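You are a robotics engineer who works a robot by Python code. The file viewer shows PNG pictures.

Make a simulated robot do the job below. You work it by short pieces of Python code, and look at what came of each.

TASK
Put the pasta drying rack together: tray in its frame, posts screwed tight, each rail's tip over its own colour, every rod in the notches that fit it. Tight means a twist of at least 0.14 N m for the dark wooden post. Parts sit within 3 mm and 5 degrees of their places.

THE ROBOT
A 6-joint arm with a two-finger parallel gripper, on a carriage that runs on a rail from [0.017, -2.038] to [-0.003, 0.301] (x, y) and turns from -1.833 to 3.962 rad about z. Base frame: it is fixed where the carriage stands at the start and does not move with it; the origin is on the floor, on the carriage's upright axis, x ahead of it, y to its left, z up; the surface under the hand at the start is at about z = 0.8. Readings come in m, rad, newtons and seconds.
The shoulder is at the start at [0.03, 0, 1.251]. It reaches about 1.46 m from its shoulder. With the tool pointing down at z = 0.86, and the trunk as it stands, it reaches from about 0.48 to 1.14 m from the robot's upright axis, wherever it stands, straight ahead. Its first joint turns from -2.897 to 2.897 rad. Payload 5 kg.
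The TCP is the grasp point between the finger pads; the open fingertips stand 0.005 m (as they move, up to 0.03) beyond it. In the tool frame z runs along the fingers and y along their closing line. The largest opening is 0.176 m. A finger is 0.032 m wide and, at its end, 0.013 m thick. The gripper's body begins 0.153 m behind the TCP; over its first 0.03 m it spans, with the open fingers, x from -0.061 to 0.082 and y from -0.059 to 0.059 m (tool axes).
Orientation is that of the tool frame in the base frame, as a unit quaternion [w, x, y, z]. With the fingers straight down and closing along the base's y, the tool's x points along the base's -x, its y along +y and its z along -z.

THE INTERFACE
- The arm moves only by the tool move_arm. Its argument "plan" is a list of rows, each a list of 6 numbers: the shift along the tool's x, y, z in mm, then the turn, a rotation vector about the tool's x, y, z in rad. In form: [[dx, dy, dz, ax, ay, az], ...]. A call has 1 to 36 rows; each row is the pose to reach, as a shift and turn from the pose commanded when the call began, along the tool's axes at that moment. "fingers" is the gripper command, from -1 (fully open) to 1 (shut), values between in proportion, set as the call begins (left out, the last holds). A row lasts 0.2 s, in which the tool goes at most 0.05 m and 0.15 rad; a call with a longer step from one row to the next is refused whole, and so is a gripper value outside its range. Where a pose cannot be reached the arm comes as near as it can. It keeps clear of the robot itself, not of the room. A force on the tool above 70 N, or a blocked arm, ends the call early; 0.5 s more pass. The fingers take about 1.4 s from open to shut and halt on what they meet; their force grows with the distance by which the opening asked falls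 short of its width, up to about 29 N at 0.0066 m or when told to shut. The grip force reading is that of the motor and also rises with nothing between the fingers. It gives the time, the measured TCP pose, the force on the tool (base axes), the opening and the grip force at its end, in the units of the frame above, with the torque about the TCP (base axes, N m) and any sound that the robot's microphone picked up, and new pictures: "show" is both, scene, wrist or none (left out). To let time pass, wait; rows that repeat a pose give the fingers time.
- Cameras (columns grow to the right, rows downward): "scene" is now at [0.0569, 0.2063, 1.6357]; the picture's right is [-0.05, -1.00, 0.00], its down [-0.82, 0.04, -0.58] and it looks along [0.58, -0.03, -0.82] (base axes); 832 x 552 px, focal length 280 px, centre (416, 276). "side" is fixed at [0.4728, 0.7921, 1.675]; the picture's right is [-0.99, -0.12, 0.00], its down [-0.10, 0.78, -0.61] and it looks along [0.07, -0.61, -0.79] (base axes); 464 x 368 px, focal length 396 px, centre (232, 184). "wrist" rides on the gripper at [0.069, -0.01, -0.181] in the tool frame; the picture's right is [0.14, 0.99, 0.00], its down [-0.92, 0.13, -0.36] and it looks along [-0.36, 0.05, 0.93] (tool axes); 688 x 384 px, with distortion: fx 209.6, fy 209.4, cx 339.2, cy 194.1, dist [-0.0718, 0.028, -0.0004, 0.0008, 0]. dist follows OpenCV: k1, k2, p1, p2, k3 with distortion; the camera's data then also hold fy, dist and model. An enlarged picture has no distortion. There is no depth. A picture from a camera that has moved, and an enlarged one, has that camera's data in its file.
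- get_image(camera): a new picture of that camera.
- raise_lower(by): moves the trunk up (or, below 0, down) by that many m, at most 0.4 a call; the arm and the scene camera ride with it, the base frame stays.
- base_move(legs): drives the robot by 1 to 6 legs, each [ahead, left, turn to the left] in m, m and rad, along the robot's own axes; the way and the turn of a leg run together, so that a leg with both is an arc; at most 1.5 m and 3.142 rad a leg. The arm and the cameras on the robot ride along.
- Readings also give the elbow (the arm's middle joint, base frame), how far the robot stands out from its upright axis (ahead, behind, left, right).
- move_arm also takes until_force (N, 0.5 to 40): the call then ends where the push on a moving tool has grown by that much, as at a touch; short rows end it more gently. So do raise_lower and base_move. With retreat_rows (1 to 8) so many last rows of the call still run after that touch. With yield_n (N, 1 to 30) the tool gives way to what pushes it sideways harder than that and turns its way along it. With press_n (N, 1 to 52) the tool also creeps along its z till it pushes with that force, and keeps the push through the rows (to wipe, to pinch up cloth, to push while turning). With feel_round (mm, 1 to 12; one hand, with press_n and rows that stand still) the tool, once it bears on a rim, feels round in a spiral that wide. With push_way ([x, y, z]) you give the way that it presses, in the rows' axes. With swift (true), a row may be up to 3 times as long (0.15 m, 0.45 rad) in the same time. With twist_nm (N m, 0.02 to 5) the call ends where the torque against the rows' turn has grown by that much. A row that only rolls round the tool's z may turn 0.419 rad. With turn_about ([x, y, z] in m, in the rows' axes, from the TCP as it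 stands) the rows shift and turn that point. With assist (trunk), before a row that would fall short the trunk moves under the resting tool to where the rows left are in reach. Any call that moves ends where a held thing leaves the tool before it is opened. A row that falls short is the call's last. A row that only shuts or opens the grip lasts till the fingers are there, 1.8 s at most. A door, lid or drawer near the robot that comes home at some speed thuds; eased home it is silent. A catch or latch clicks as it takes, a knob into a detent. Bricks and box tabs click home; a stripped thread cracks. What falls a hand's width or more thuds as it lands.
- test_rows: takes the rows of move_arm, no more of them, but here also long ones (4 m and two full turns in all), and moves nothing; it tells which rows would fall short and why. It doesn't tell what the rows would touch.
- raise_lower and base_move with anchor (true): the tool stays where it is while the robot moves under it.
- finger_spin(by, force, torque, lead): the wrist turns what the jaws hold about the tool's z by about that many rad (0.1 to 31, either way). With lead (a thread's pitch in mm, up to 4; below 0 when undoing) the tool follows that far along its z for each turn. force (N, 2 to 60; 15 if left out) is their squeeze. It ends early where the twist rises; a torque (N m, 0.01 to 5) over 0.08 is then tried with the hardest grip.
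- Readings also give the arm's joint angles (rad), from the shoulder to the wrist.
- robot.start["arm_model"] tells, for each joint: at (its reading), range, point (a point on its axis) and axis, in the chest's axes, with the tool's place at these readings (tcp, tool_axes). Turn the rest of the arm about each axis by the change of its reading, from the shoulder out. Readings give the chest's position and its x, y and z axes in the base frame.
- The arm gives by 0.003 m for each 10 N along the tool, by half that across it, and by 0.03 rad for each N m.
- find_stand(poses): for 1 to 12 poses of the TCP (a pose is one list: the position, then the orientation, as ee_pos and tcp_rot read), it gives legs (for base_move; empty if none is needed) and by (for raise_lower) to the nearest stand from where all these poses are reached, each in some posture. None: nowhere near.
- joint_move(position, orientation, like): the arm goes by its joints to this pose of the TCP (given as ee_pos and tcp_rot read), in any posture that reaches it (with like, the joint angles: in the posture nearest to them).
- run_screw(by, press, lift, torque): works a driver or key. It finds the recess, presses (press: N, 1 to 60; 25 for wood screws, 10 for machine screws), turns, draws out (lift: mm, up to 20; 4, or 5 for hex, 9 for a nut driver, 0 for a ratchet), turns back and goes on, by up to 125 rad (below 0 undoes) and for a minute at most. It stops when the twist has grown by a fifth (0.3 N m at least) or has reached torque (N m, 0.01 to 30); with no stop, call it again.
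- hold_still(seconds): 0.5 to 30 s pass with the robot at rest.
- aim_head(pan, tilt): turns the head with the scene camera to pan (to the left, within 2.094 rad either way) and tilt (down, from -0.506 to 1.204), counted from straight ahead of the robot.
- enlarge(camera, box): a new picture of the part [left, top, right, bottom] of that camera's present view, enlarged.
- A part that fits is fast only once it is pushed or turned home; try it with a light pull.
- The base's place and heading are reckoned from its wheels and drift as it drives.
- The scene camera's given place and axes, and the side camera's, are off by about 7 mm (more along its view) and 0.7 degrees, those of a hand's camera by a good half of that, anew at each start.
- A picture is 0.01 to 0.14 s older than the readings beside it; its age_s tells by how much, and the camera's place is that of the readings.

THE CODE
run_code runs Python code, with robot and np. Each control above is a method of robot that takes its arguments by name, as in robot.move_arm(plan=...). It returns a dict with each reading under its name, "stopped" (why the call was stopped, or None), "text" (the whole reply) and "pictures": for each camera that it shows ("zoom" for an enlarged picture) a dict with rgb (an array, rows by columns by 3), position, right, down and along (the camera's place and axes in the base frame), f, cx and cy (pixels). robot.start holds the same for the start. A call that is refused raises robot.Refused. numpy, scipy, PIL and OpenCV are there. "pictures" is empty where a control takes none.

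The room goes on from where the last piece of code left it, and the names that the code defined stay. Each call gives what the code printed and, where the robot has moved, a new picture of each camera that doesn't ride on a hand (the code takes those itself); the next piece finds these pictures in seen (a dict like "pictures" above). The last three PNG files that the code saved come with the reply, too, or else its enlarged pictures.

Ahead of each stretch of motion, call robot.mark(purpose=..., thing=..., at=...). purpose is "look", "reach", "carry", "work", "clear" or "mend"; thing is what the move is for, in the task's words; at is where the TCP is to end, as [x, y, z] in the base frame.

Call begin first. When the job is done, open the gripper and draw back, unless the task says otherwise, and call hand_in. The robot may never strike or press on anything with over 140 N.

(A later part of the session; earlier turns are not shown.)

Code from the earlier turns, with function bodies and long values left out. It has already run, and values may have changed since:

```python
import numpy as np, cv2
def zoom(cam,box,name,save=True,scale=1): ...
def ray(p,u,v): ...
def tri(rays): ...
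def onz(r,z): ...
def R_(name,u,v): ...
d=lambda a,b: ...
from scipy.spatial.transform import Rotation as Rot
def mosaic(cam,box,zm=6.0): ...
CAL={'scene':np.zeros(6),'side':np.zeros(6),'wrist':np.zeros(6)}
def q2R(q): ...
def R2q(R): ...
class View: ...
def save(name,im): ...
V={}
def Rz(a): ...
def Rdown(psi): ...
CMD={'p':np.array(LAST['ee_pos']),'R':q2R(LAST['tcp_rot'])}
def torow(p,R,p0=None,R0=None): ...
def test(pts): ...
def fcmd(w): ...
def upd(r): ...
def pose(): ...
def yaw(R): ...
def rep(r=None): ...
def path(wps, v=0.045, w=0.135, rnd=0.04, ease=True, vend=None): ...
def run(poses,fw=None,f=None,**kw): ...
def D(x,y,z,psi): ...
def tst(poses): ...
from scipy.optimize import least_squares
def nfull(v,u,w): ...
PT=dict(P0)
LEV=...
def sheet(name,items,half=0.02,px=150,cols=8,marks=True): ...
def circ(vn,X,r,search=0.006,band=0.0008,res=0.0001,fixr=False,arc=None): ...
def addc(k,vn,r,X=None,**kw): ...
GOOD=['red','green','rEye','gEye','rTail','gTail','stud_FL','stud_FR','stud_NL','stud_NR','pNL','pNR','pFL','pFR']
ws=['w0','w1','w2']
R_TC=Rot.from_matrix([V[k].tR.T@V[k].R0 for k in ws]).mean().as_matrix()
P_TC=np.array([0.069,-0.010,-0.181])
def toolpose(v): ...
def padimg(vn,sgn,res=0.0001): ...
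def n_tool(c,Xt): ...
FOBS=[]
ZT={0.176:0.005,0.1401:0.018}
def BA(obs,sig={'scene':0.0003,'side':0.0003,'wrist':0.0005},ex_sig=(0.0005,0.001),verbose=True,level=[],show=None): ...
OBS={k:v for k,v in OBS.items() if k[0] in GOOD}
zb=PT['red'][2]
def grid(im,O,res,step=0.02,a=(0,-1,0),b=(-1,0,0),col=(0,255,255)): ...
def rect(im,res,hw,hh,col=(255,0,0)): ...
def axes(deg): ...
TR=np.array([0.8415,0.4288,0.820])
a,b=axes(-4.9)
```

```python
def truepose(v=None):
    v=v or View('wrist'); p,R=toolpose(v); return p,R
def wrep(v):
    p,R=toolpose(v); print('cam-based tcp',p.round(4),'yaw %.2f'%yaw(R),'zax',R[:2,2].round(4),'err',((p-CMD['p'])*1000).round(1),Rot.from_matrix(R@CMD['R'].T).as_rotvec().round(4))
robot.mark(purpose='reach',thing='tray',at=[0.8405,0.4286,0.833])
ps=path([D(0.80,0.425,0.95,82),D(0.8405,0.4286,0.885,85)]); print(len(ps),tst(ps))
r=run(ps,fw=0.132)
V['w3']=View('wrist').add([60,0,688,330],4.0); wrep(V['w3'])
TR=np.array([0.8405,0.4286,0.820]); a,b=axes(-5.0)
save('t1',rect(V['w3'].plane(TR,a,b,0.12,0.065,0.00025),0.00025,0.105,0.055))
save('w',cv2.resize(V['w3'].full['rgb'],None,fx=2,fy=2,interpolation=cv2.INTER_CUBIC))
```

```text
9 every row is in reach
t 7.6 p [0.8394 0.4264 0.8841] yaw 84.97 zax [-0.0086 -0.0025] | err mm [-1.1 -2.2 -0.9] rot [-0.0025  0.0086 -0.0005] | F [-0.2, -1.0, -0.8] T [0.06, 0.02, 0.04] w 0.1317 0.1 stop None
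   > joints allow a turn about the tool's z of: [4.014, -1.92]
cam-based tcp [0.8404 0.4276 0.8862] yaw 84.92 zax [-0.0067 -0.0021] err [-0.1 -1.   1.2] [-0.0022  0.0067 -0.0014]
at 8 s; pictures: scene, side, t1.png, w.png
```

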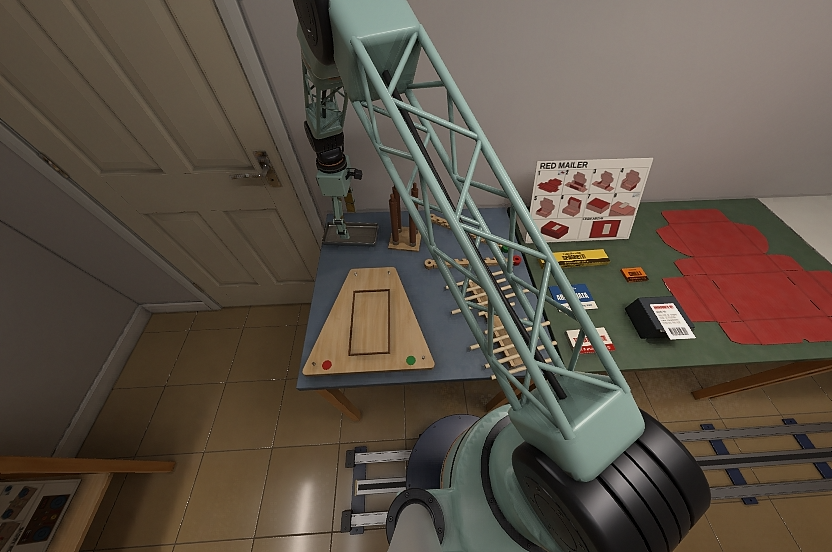

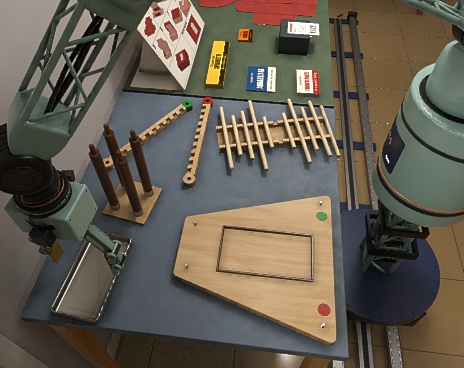

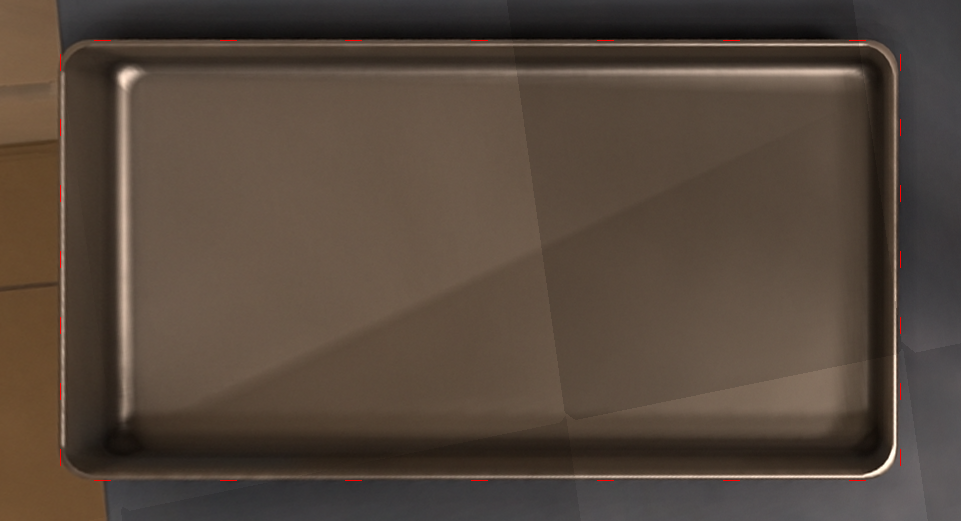

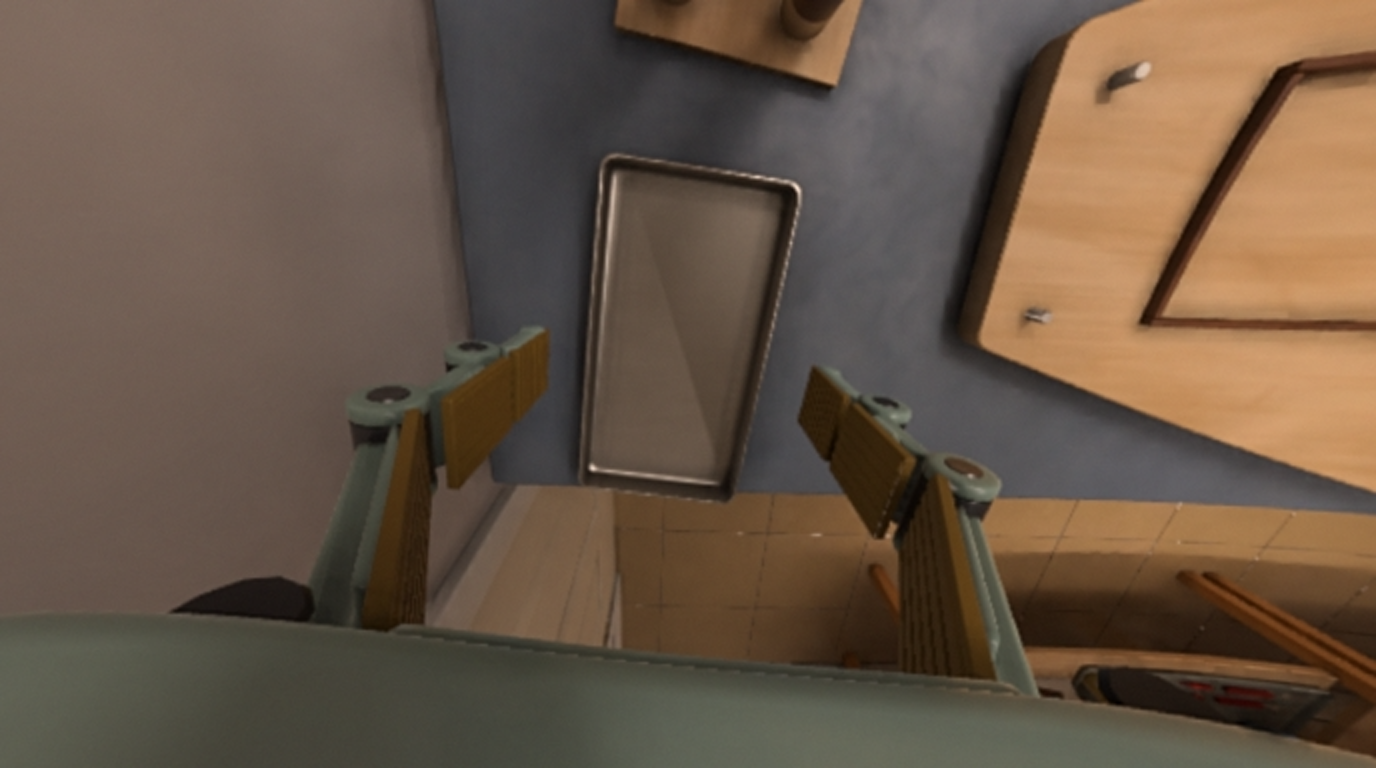

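```python
for k in('stud_FL','stud_FR'): addc(k,'w3',0.003,search=0.0015,band=0.0004)
BA(OBS,level=LEV,show=['stud_FL','stud_FR','stud_NL','stud_NR','red'])
r=run(path([D(0.8408,0.4295,0.8325,85)],v=0.03))
r=run([(CMD['p'],CMD['R'])],f=1.0)
v=V['w4']=View('wrist').add([240,40,460,300],4.0); wrep(v)
a,b=axes(-5.0)
save('t1',rect(v.plane(TR,a,b,0.12,0.065,0.00025),0.00025,0.105,0.055))
save('w',cv2.resize(v.full['rgb'],None,fx=2,fy=2,interpolation=cv2.INTER_CUBIC))
```

```text
stud_FL w3 [0.6 0.1] r 2.95 e 0.02
stud_FR w3 [0.7 0.3] r 2.97 e 0.02
{0.176: 0.005, 0.1401: 0.0184}
scene [-0.1  5.5 -8.9 -7.   1.  -2.4] sd [1.4 1.6 1.  1.5 1.4 1. ]
side [-0.  -2.6  3.5 -0.  -0.7 -5.5] sd [1.6 1.2 1.1 1.  1.4 1.1]
wrist [ 0.5 -2.4  0.2  0.3 -0.8 -3.2] sd [0.3 0.3 0.6 1.1 1.1 0.9]
w0 [-0.3 -0.1  0.4  1.3  0.2  0.7]
w1 [ 0.1  0.2 -0.8 -1.2 -0.8  0.2]
w2 [ 0.3 -0.   0.  -0.1 -0.4 -0.3]
w3 [-0.1 -0.   0.2 -0.1  0.2 -0.1]
red [0.3115 0.4516 0.8235] [0.6 0.6 0.9] {'s0': 0.1, 'd0': 0.0, 'w1': 0.1, 'w2': 0.0}
stud_FL [0.6284 0.3906 0.8352] [0.5 0.5 0.8] {'s0': 0.0, 'd0': 0.0, 'w0': 0.1, 'w2': 0.1, 'w3': 0.0}
stud_FR [0.6294 0.2739 0.8352] [0.4 0.4 0.8] {'s0': 0.0, 'd0': 0.0, 'w0': 0.1, 'w2': 0.0, 'w3': 0.0}
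stud_NL [0.3152 0.4883 0.8353] [0.6 0.6 0.8] {'s0': 0.1, 'd0': 0.0, 'w1': 0.1, 'w2': 0.1}
stud_NR [0.318  0.1709 0.8352] [0.5 0.5 0.8] {'s0': 0.1, 'd0': 0.0, 'w0': 0.1, 'w1': 0.0}
t 8.9 p [0.8401 0.4284 0.8324] yaw 84.89 zax [-0.0043 -0.0012] | err mm [-0.7 -1.1 -0.1] rot [-0.0012  0.0043 -0.0018] | F [-0.8, 0.2, 0.2] T [-0.01, 0.0, 0.0] w 0.1317 0.0 stop None
   > joints allow a turn about the tool's z of: [4.014, -1.92]
t 10.1 p [0.8399 0.4285 0.8326] yaw 85.06 zax [-0.0043 -0.0012] | err mm [-0.9 -1.   0.1] rot [-0.0012  0.0043  0.001 ] | F [0.7, 0.6, 0.6] T [0.01, 0.0, 0.05] w 0.1102 28.6 stop None
   > mean force: [-0.08, 0.04, 0.29]
   > joints allow a turn about the tool's z of: [4.014, -1.92]
cam-based tcp [0.8402 0.4277 0.8334] yaw 84.89 zax [-0.0039 -0.0032] err [-0.6 -1.8  0.9] [-0.0032  0.0039 -0.0019]
at 10 s; pictures: scene, side, t1.png, w.png
```

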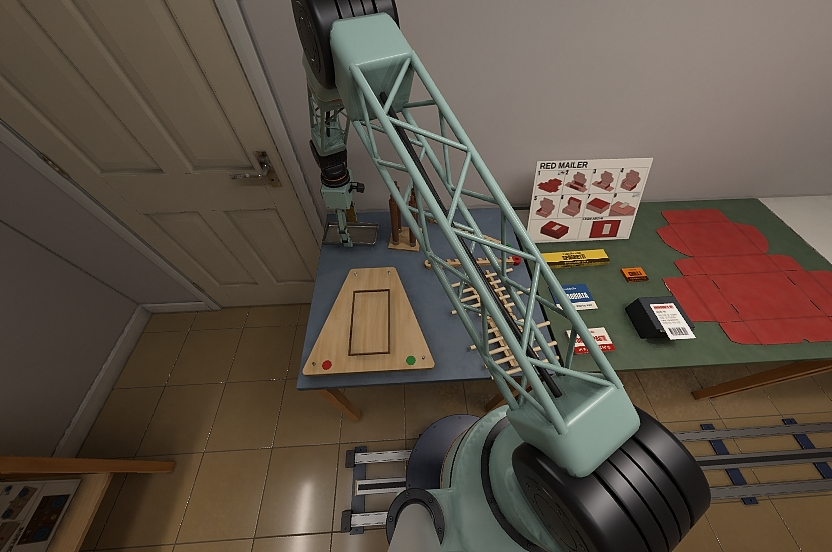

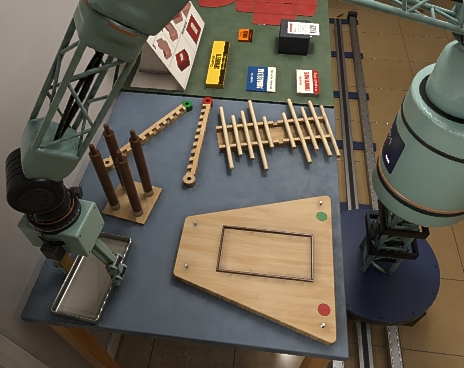

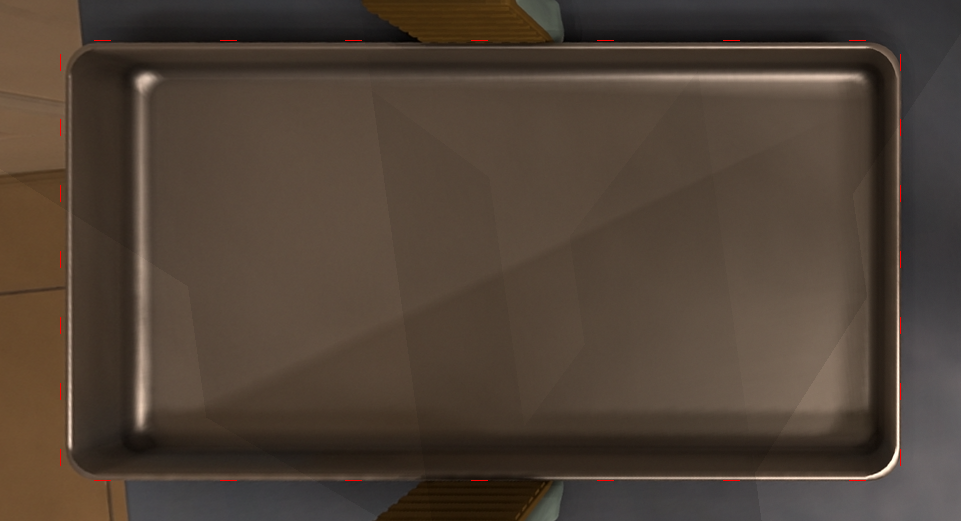

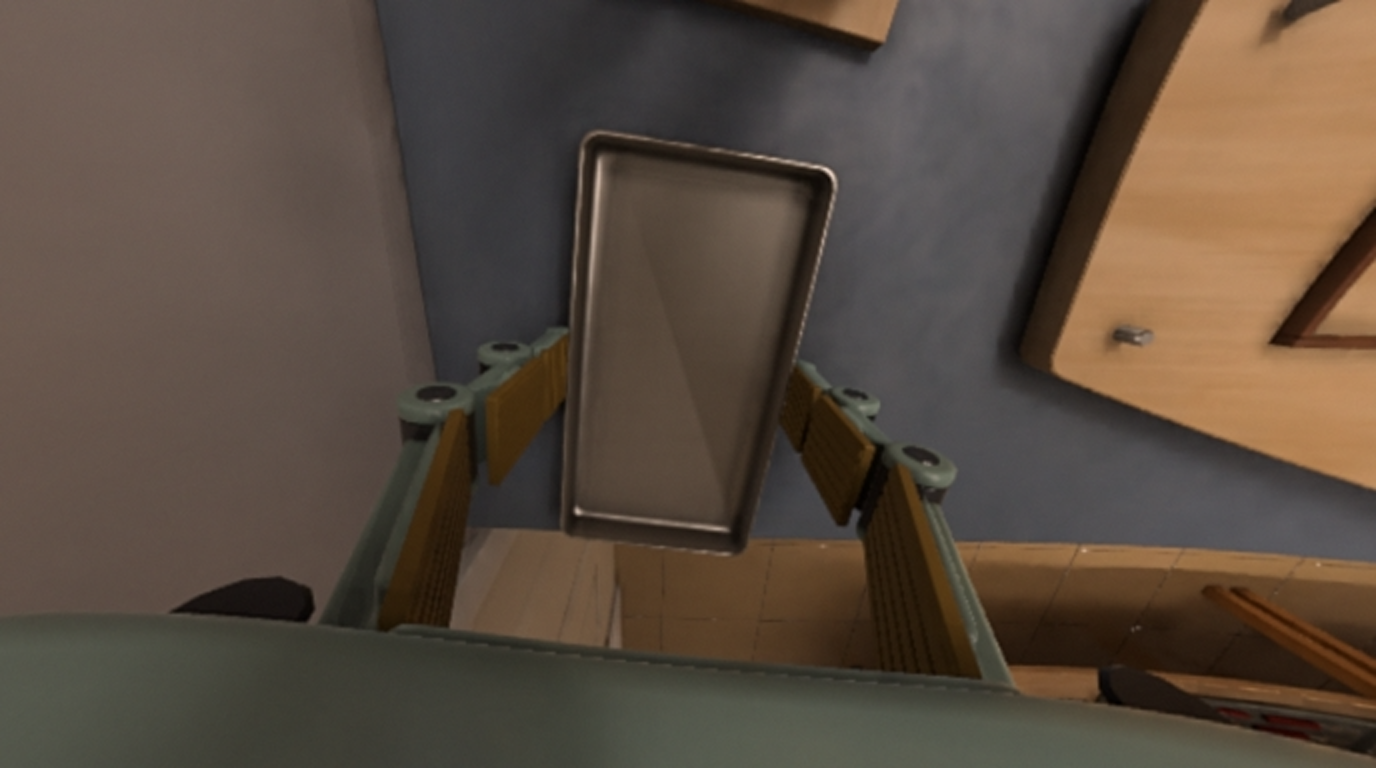

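```python
FR=np.array([0.4478,0.3306,0.8295])
robot.mark(purpose='carry',thing='tray',at=[0.4478,0.3306,0.856])
ps=path([D(0.838,0.4295,0.90,85),D(0.70,0.425,0.915,58),D(0.4478,0.3306,0.91,0.5),D(0.4478,0.3306,0.872,0.5)],rnd=0.035); print(len(ps),tst(ps))
r=run(ps)
v=V['w5']=View('wrist').add([180,0,500,310],4.0); wrep(v)
V['s5']=View('scene').cover([[0.32,0.40,0.84],[0.58,0.26,0.84]]); V['d5']=View('side').cover([[0.32,0.40,0.84],[0.58,0.26,0.84],[0.58,0.40,0.84],[0.32,0.26,0.84]],5.0)
a,b=axes(0.5)
save('t1',np.hstack([rect(V[k].plane([FR[0],FR[1],0.8592],a,b,0.07,0.125,0.0003),0.0003,0.055,0.105) for k in('w5','s5','d5')]))
save('w',cv2.resize(v.full['rgb'],None,fx=2,fy=2,interpolation=cv2.INTER_CUBIC))
```

```text
16 every row is in reach
t 13.8 p [0.4479 0.3298 0.8729] yaw 0.46 zax [0. 0.] | err mm [ 0.1 -0.8  0.9] rot [ 0.      0.     -0.0007] | F [-0.1, -0.3, -1.5] T [0.02, -0.04, 0.01] w 0.1102 28.8 stop None
   > joints allow a turn about the tool's z of: [4.014, -5.236]
cam-based tcp [0.4476 0.3299 0.8734] yaw 0.26 zax [ 0.0007 -0.0006] err [-0.2 -0.7  1.4] [-0.0006 -0.0007 -0.0042]
at 14 s; pictures: scene, side, t1.png, w.png
```

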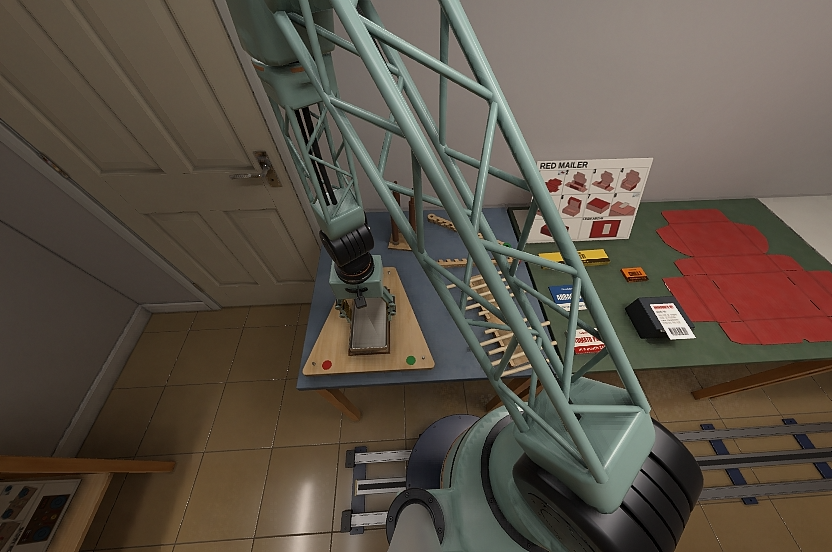

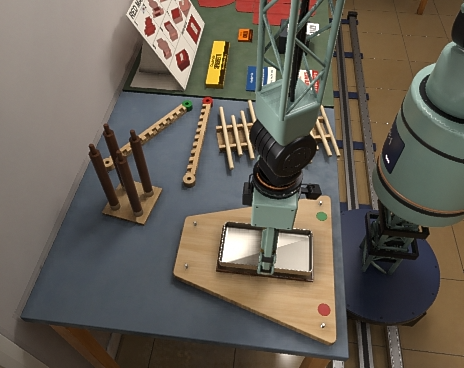

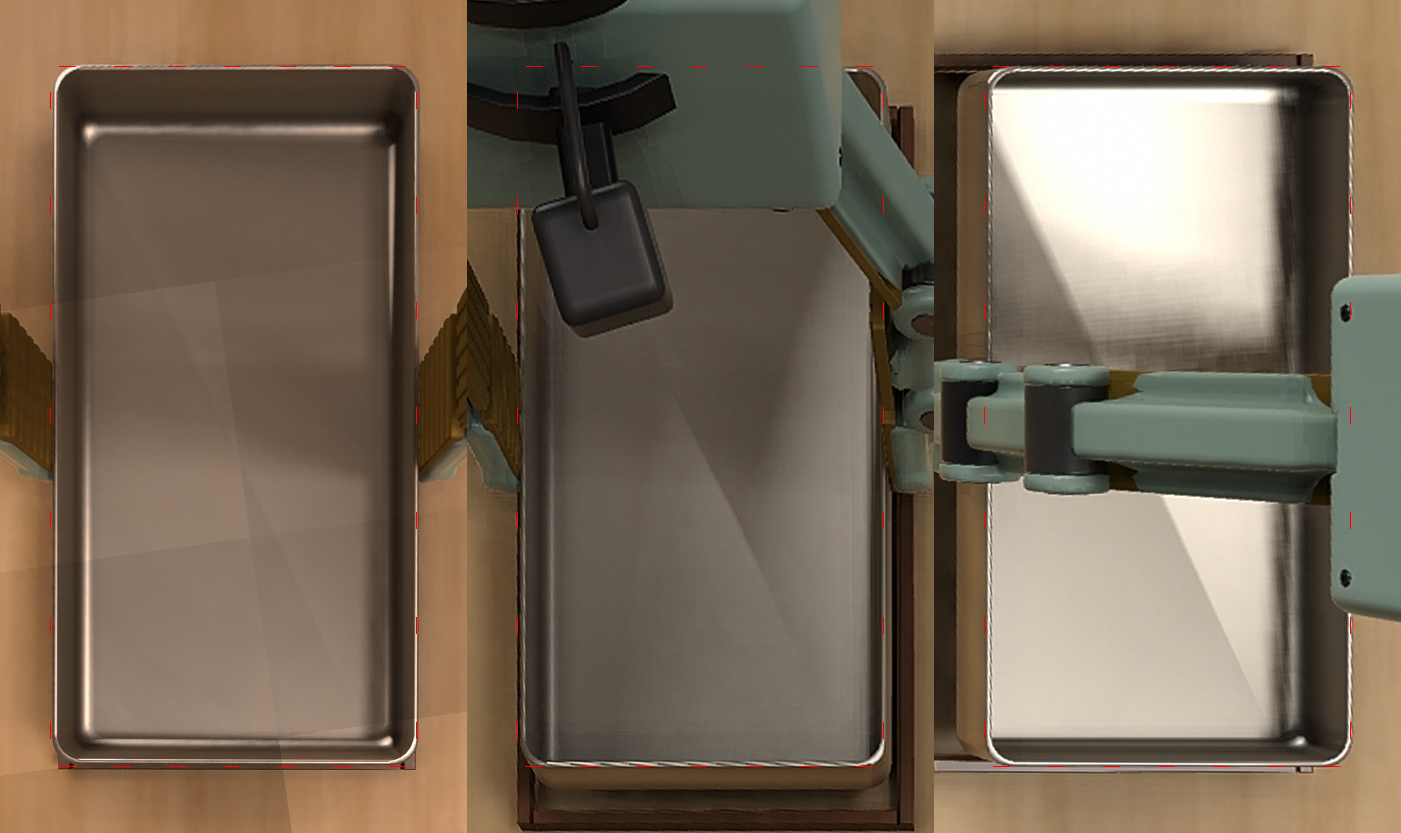

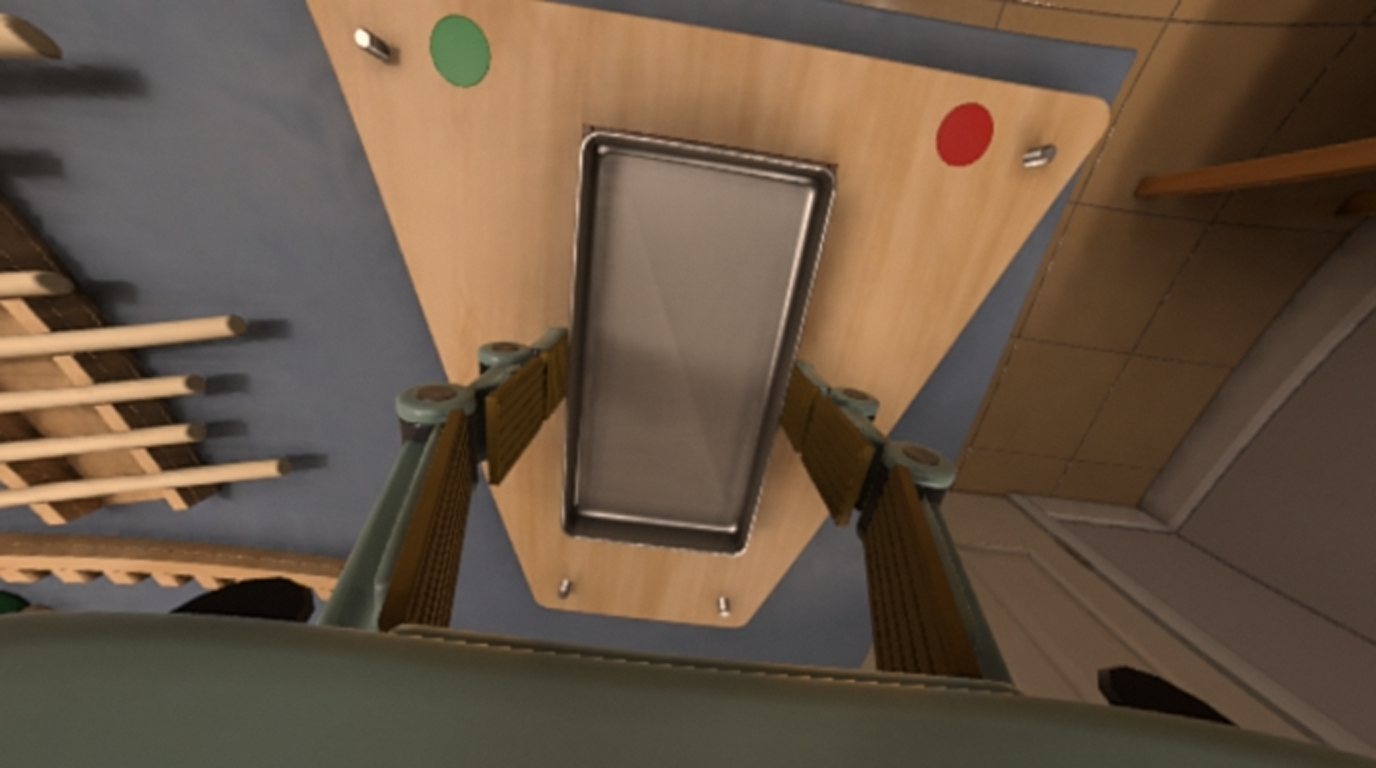

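```python
v=V['w5']
for k in('red','green','stud_NL','stud_NR'): v.cover([PT[k]],4.0)
for k in('red','green'): addc(k,'w5',0.014,search=0.003)
for k in('stud_NL','stud_NR','stud_FL','stud_FR'): addc(k,'w5',0.003,search=0.0015,band=0.0004)
BA(OBS,level=LEV,show=['stud_FL','stud_FR','stud_NL','stud_NR','red'])
ps=[D(0.4478,0.3314,z,0.6) for z in(0.868,0.864,0.860,0.857,0.855,0.853)]
r=run(ps,until_force=5)
```

```text
red w5 [0.8 0.4] r 14.00 e 0.05
green w5 [0.3 0.1] r 14.05 e 0.03
stud_NL w5 [0.9 0.5] r 2.98 e 0.03
stud_NR w5 [0.3 0. ] r 3.00 e 0.02
stud_FL w5 [ 0.9 -0.2] r 3.00 e 0.02
stud_FR w5 [ 0.7 -0.4] r 2.98 e 0.04
{0.176: 0.005, 0.1401: 0.0184}
scene [-0.4  5.  -8.7 -7.2  1.4 -2. ] sd [1.3 1.4 0.9 1.4 1.4 0.9]
side [-0.6 -2.7  3.6  0.1 -0.3 -5.1] sd [1.5 1.1 1.  1.  1.4 1. ]
wrist [ 0.5 -2.5  0.2  0.1 -0.8 -3.1] sd [0.3 0.3 0.6 0.8 0.9 0.9]
w0 [-0.2 -0.   0.4  1.4  0.3  0.4]
w1 [ 0.1  0.3 -0.8 -1.1 -0.8 -0.2]
w2 [ 0.4 -0.   0.1 -0.2 -0.6 -0.8]
w3 [ 0.  -0.1  0.2 -0.3  0.2 -0.1]
w5 [-0.3 -0.1 -0.1 -0.  -0.1  1.4]
red [0.3119 0.4516 0.8237] [0.5 0.5 0.8] {'s0': 0.1, 'd0': 0.0, 'w1': 0.0, 'w2': 0.0, 'w5': 0.0}
stud_FL [0.6286 0.3905 0.8354] [0.4 0.4 0.8] {'s0': 0.0, 'd0': 0.1, 'w0': 0.1, 'w2': 0.1, 'w3': 0.0, 'w5': 0.0}
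stud_FR [0.6296 0.2738 0.8354] [0.4 0.4 0.7] {'s0': 0.0, 'd0': 0.0, 'w0': 0.0, 'w2': 0.0, 'w3': 0.0, 'w5': 0.1}
stud_NL [0.3156 0.4884 0.8355] [0.5 0.5 0.8] {'s0': 0.1, 'd0': 0.0, 'w1': 0.1, 'w2': 0.1, 'w5': 0.0}
stud_NR [0.3182 0.1709 0.8354] [0.4 0.4 0.8] {'s0': 0.0, 'd0': 0.0, 'w0': 0.1, 'w1': 0.0, 'w5': 0.0}
t 15.5 p [0.4471 0.3305 0.8586] yaw 0.57 zax [-0.     0.002] | err mm [0. 0. 0.] rot [0. 0. 0.] | F [-1.3, -0.1, 0.7] T [0.14, -0.01, 0.01] w 0.1102 28.2 stop stopped in row 6: the force on the tool changed by as much as was asked; the commanded pose now lies on the row's line, as far along as the tool got
   > joints allow a turn about the tool's z of: [2.618, -4.014]
   > stopped in row 6: the force on the tool changed by as much as was asked; the commanded pose now lies on the row's line, as far along as the tool got
at 15 s; pictures: scene, side, 194_zoom.png, 195_zoom.png, 196_zoom.png
```

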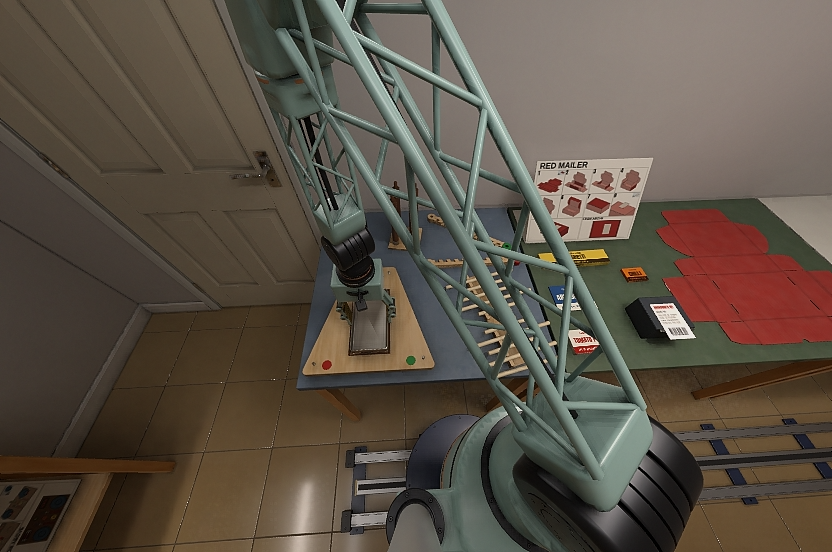

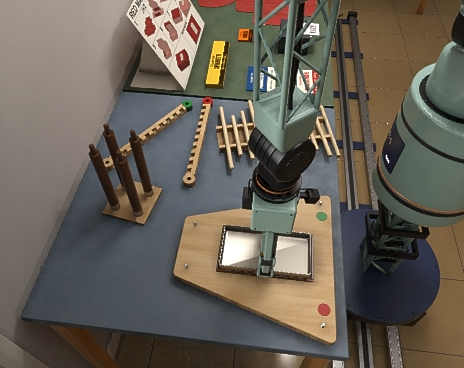

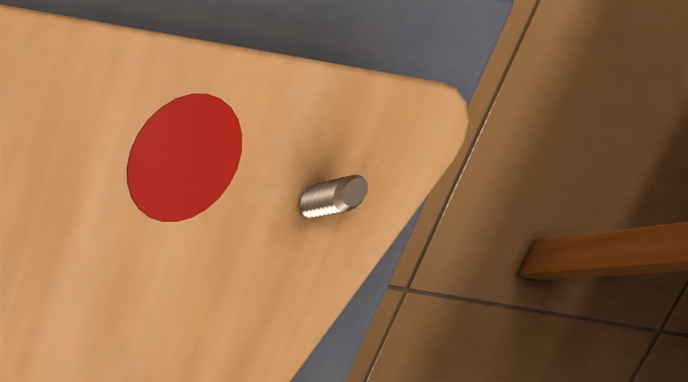

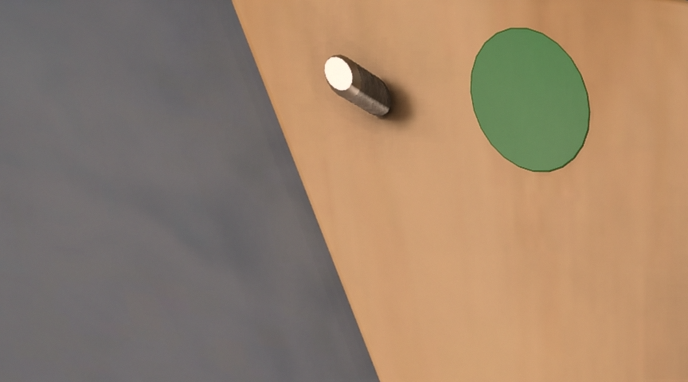

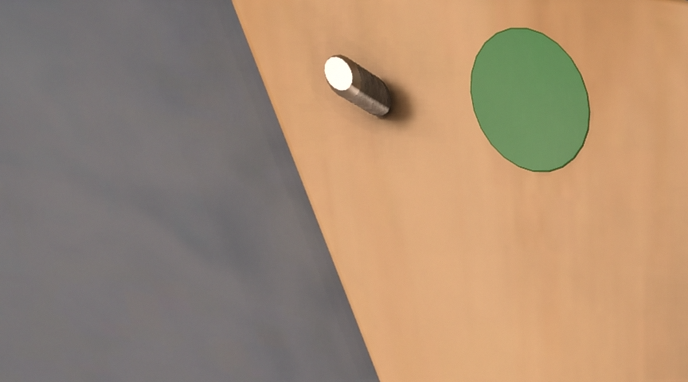

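```python
CMD['R']=Rdown(np.radians(0.6)); CMD['p']=np.array([0.4478,0.3314,0.8575])
v=V['w6']=View('wrist').add([180,0,500,310],4.0); wrep(v)
V['s6']=View('scene').cover([[0.32,0.40,0.84],[0.58,0.26,0.84]]); V['d6']=View('side').cover([[0.32,0.40,0.84],[0.58,0.26,0.84],[0.58,0.40,0.84],[0.32,0.26,0.84]],6.0)
FR=np.array([0.4481,0.3306,0.8295]);a,b=axes(0.5)
save('t1',np.hstack([rect(V[k].plane([FR[0],FR[1],0.8437],a,b,0.07,0.125,0.0003),0.0003,0.055,0.105) for k in('w6','s6','d6')]))
save('t2',V['d6'].plane([FR[0],FR[1]+0.055,0.835],[-1,0,0],[0,0,-1],0.125,0.04,0.0002))
```

```text
cam-based tcp [0.4471 0.3305 0.8596] yaw 0.49 zax [0.0007 0.0002] err [-0.7 -0.9  2.1] [ 0.0002 -0.0007 -0.002 ]
at 15 s; pictures: t1.png, t2.png
```

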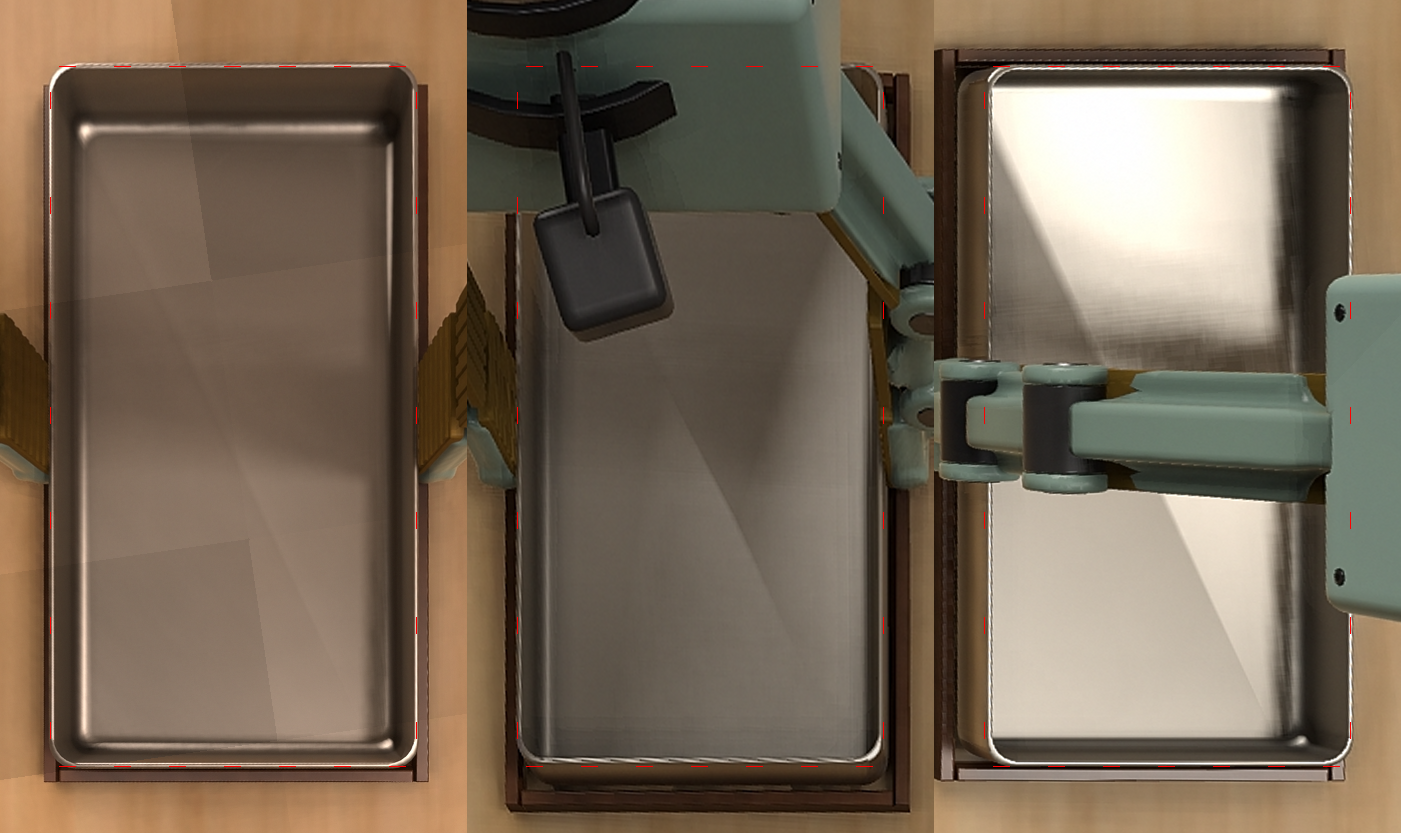

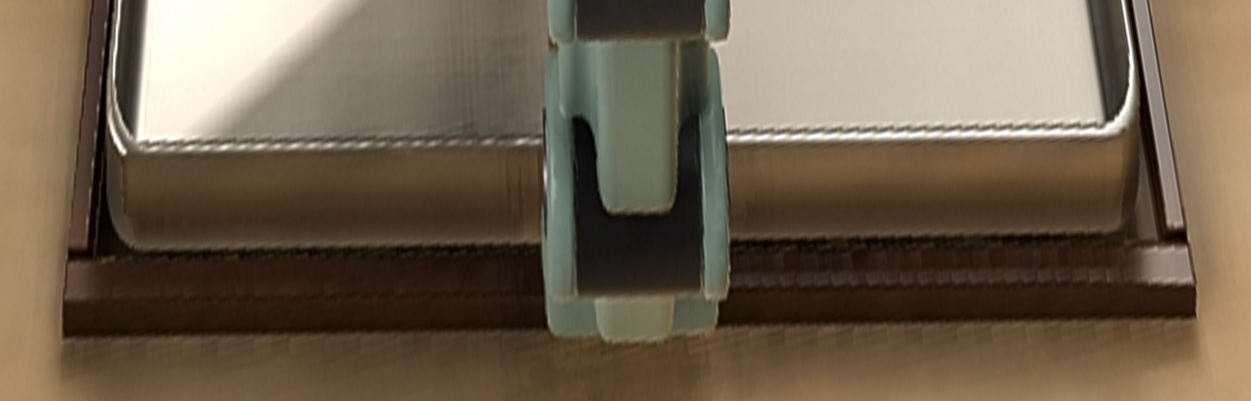

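```python
robot.mark(purpose='clear',thing='tray',at=[0.4478,0.3314,0.91])
r=run([(CMD['p'],CMD['R'])],fw=0.128)
r=run(path([D(0.4478,0.3314,0.91,0.6),D(0.60,0.27,1.10,25)],rnd=0.03))
V['s7']=View('scene').cover([[0.32,0.40,0.84],[0.58,0.26,0.84]]); V['d7']=View('side').cover([[0.32,0.40,0.84],[0.58,0.26,0.84],[0.58,0.40,0.84],[0.32,0.26,0.84]],6.0)
v=V['w7']=View('wrist'); wrep(v); v.cover([[0.32,0.40,0.84],[0.58,0.26,0.84],[0.58,0.40,0.84],[0.32,0.26,0.84]],4.0)
save('t1',np.hstack([rect(V[k].plane([FR[0],FR[1],0.8437],a,b,0.07,0.125,0.0003),0.0003,0.055,0.105) for k in('w7','s7','d7')]))
```

```text
t 16.0 p [0.4472 0.3307 0.8585] yaw 0.57 zax [0.002 0.002] | err mm [-0.6 -0.7  1. ] rot [ 0.002  -0.002  -0.0005] | F [0.7, -0.9, 0.1] T [0.0, -0.04, 0.01] w 0.1285 0.0 stop None
   > mean force: [-0.16, -0.51, 0.06]
   > joints allow a turn about the tool's z of: [2.618, -4.014]
t 18.3 p [0.6002 0.2683 1.1003] yaw 24.82 zax [-0.0024  0.0015] | err mm [ 0.2 -1.7  0.3] rot [ 0.0015  0.0024 -0.0031] | F [1.0, 0.0, -0.7] T [-0.01, -0.01, -0.03] w 0.128 0.0 stop None
   > joints allow a turn about the tool's z of: [2.967, -2.967]
cam-based tcp [0.5991 0.2696 1.1019] yaw 24.80 zax [-0.003   0.0038] err [-0.9 -0.4  1.9] [ 0.0038  0.003  -0.0034]
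at 18 s; pictures: scene, side, t1.png
```

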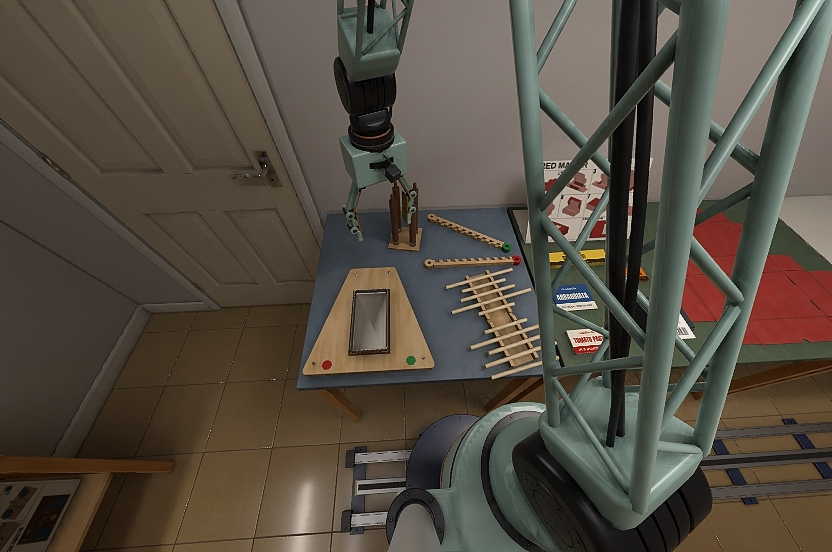

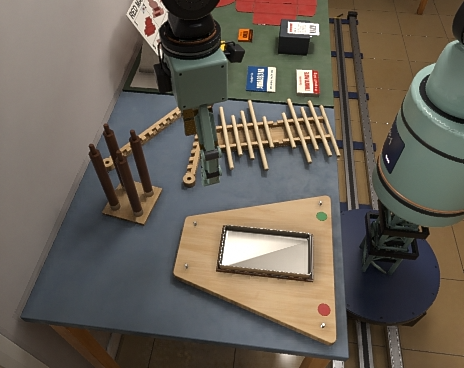

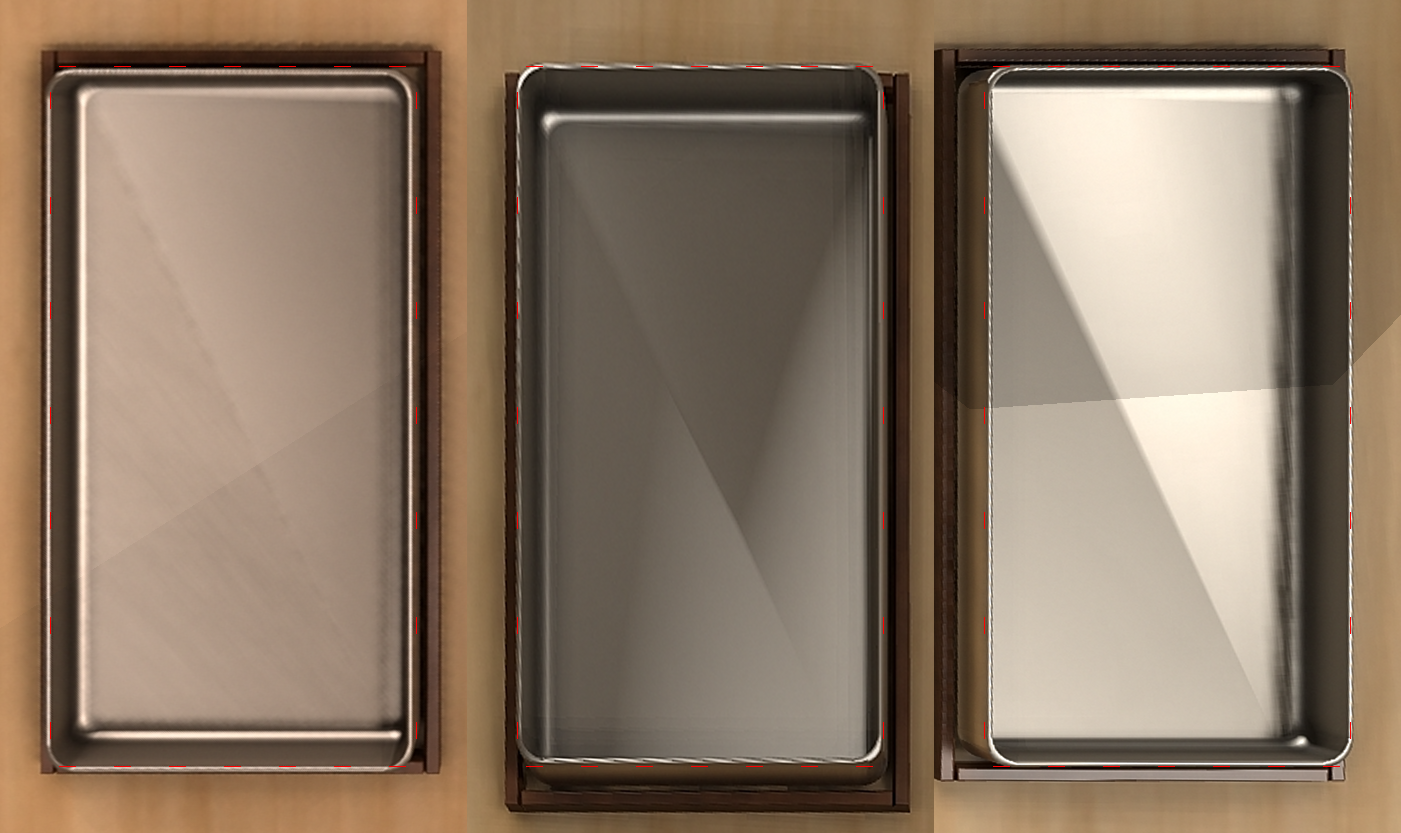

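```python
robot.mark(purpose='reach',thing='post',at=[0.774,0.183,1.0])
r=robot.base_move(legs=[[0.0015,-0.26,0.0],[0.0,0.0,0.85]],anchor=True); upd(r); print(r['text'])
v=V['w8']=View('wrist'); wrep(v)
V['s8']=View('scene'); V['d8']=View('side'); print(V['d8'].p0,V['d0'].p0,V['s8'].p0)
save('w',cv2.resize(v.full['rgb'],None,fx=2,fy=2,interpolation=cv2.INTER_CUBIC))
```

```text
time: 31.0
ee_pos: [0.6027, 0.2674, 1.1]
tcp_rot: [-0.002, -0.217, 0.976, 0.001]
force: [0.2, -0.2, -1.0]
ft_torque: [0.02, 0.04, -0.01]
gripper_width: 0.128
gripper_force: 0.0
joint angles: [0.133, 0.63, 0.0, 1.772, 0.005, 0.742, 0.274]
elbow: [0.3372, 0.0391, 1.7527]
trunk travel left (down, up): [-0.218, 0.132]
robot x, y, heading: [0.0073, -0.2634, 0.853]
stands out: [0.855, 1.585, 0.63, 1.44]
chest position: [0.0023, -0.2617, 1.2516]
chest axes: [[0.6613, 0.7501, -0.0001], [-0.7501, 0.6613, 0.0001], [0.0002, 0.0, 1.0]]
head pan, tilt: [-0.049, 0.956]
cam-based tcp [0.6021 0.2683 1.1016] yaw 25.12 zax [-0.0033  0.0023] err [ 2.1 -1.7  1.6] [0.0024 0.0033 0.002 ]
[0.4728 0.7921 1.675 ] [0.4728 0.7921 1.675 ] [-0.1143 -0.0818  1.6357]
at 31 s; pictures: scene, side, w.png
```

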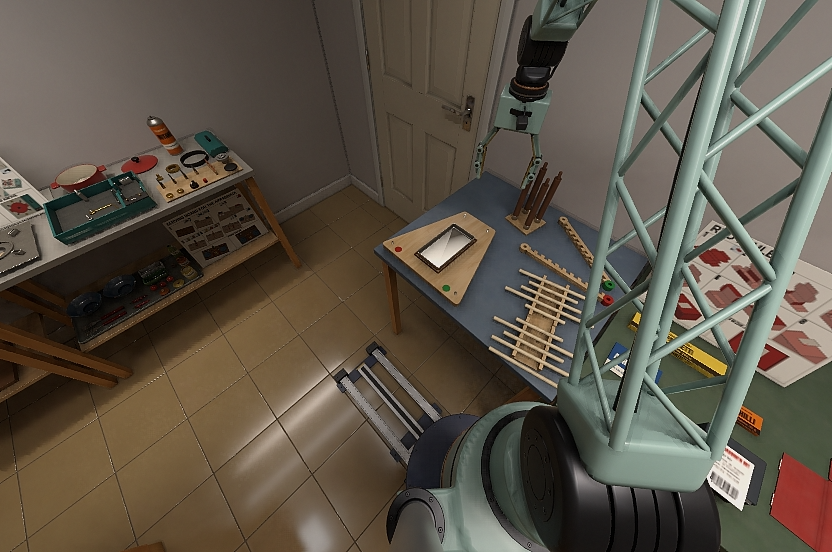

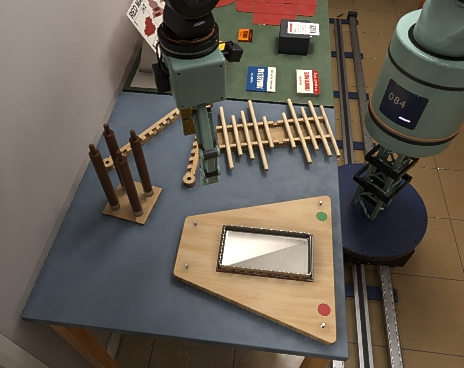

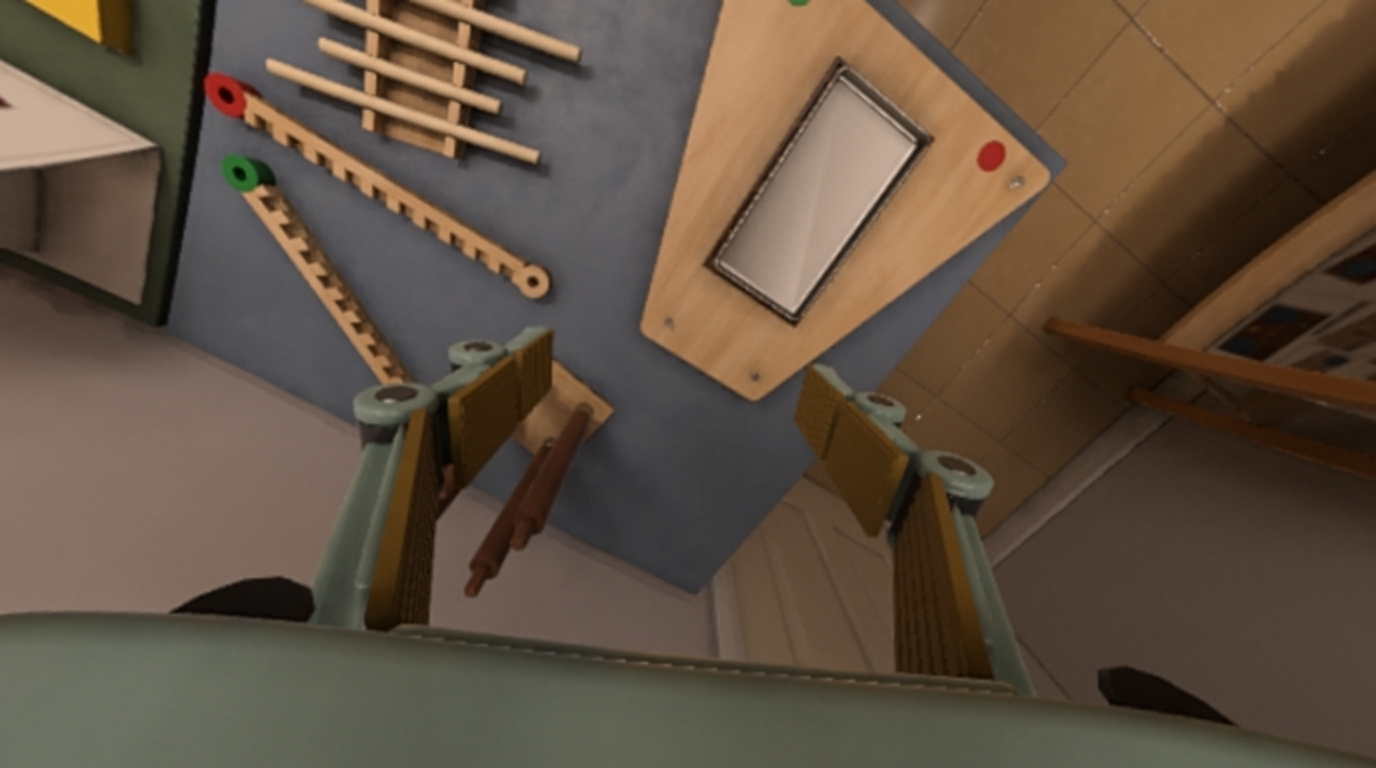

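```python
for k in('red','green','rTail','rEye','gTail','stud_FL'): V['s8'].cover([PT[k]])
V['s8'].cover([PT['pNL'],PT['pFR'],PT['pNL']-[0,0,.24],PT['pFR']-[0,0,.24]])
V['w8'].add([90,20,540,300],4.0)
for vn,ks in(('s8',['red','green','rTail','rEye','gEye','gTail']),('w8',['red','rTail','rEye','gEye'])):
    for k in ks: addc(k,vn,0.014 if k in('red','green') else 0.0065,search=0.008)
for vn in('w8',):
    for k in('stud_FL','stud_FR','stud_NL'): addc(k,vn,0.003,search=0.002,band=0.0004)
def side_of(v,X,hw,hz,res):
    p,_=v.pose(); d=np.asarray(X)-p; d[2]=0; d/=np.linalg.norm(d); a=np.array([d[1],-d[0],0])
    return v.plane(X,a,[0,0,-1],hw,hz,res),a
ims=[]
for k in('pNR','pNL'):
    for vn in('s0','d0','s8'):
        im,_=side_of(V[vn],[PT[k][0],PT[k][1],0.925],0.025,0.135,0.00025); ims.append(grid(im,None,0.00025,0.01))
save('t1',np.hstack(ims))
```

```text
red s8 [0.7 0.5] r 13.96 e 0.08
green s8 [0.7 0.5] r 13.96 e 0.07
rTail s8 [0.6 0.7] r 6.48 e 0.06
rEye s8 [0.5 0.6] r 6.49 e 0.07
gEye s8 [0.5 0.6] r 6.46 e 0.07
gTail s8 [0.6 0.7] r 6.47 e 0.07
red w8 [-0.9  0.5] r 13.98 e 0.05
rTail w8 [-0.1  0.6] r 6.48 e 0.05
rEye w8 [ 0.4 -0.1] r 6.47 e 0.02
gEye w8 [0.5 0. ] r 6.45 e 0.04
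stud_FL w8 [-0.6  0.7] r 2.94 e 0.06
stud_FR w8 [-0.3  0.8] r 2.98 e 0.03
stud_NL w8 [-1.   0.5] r 2.98 e 0.07
at 31 s; pictures: t1.png
```

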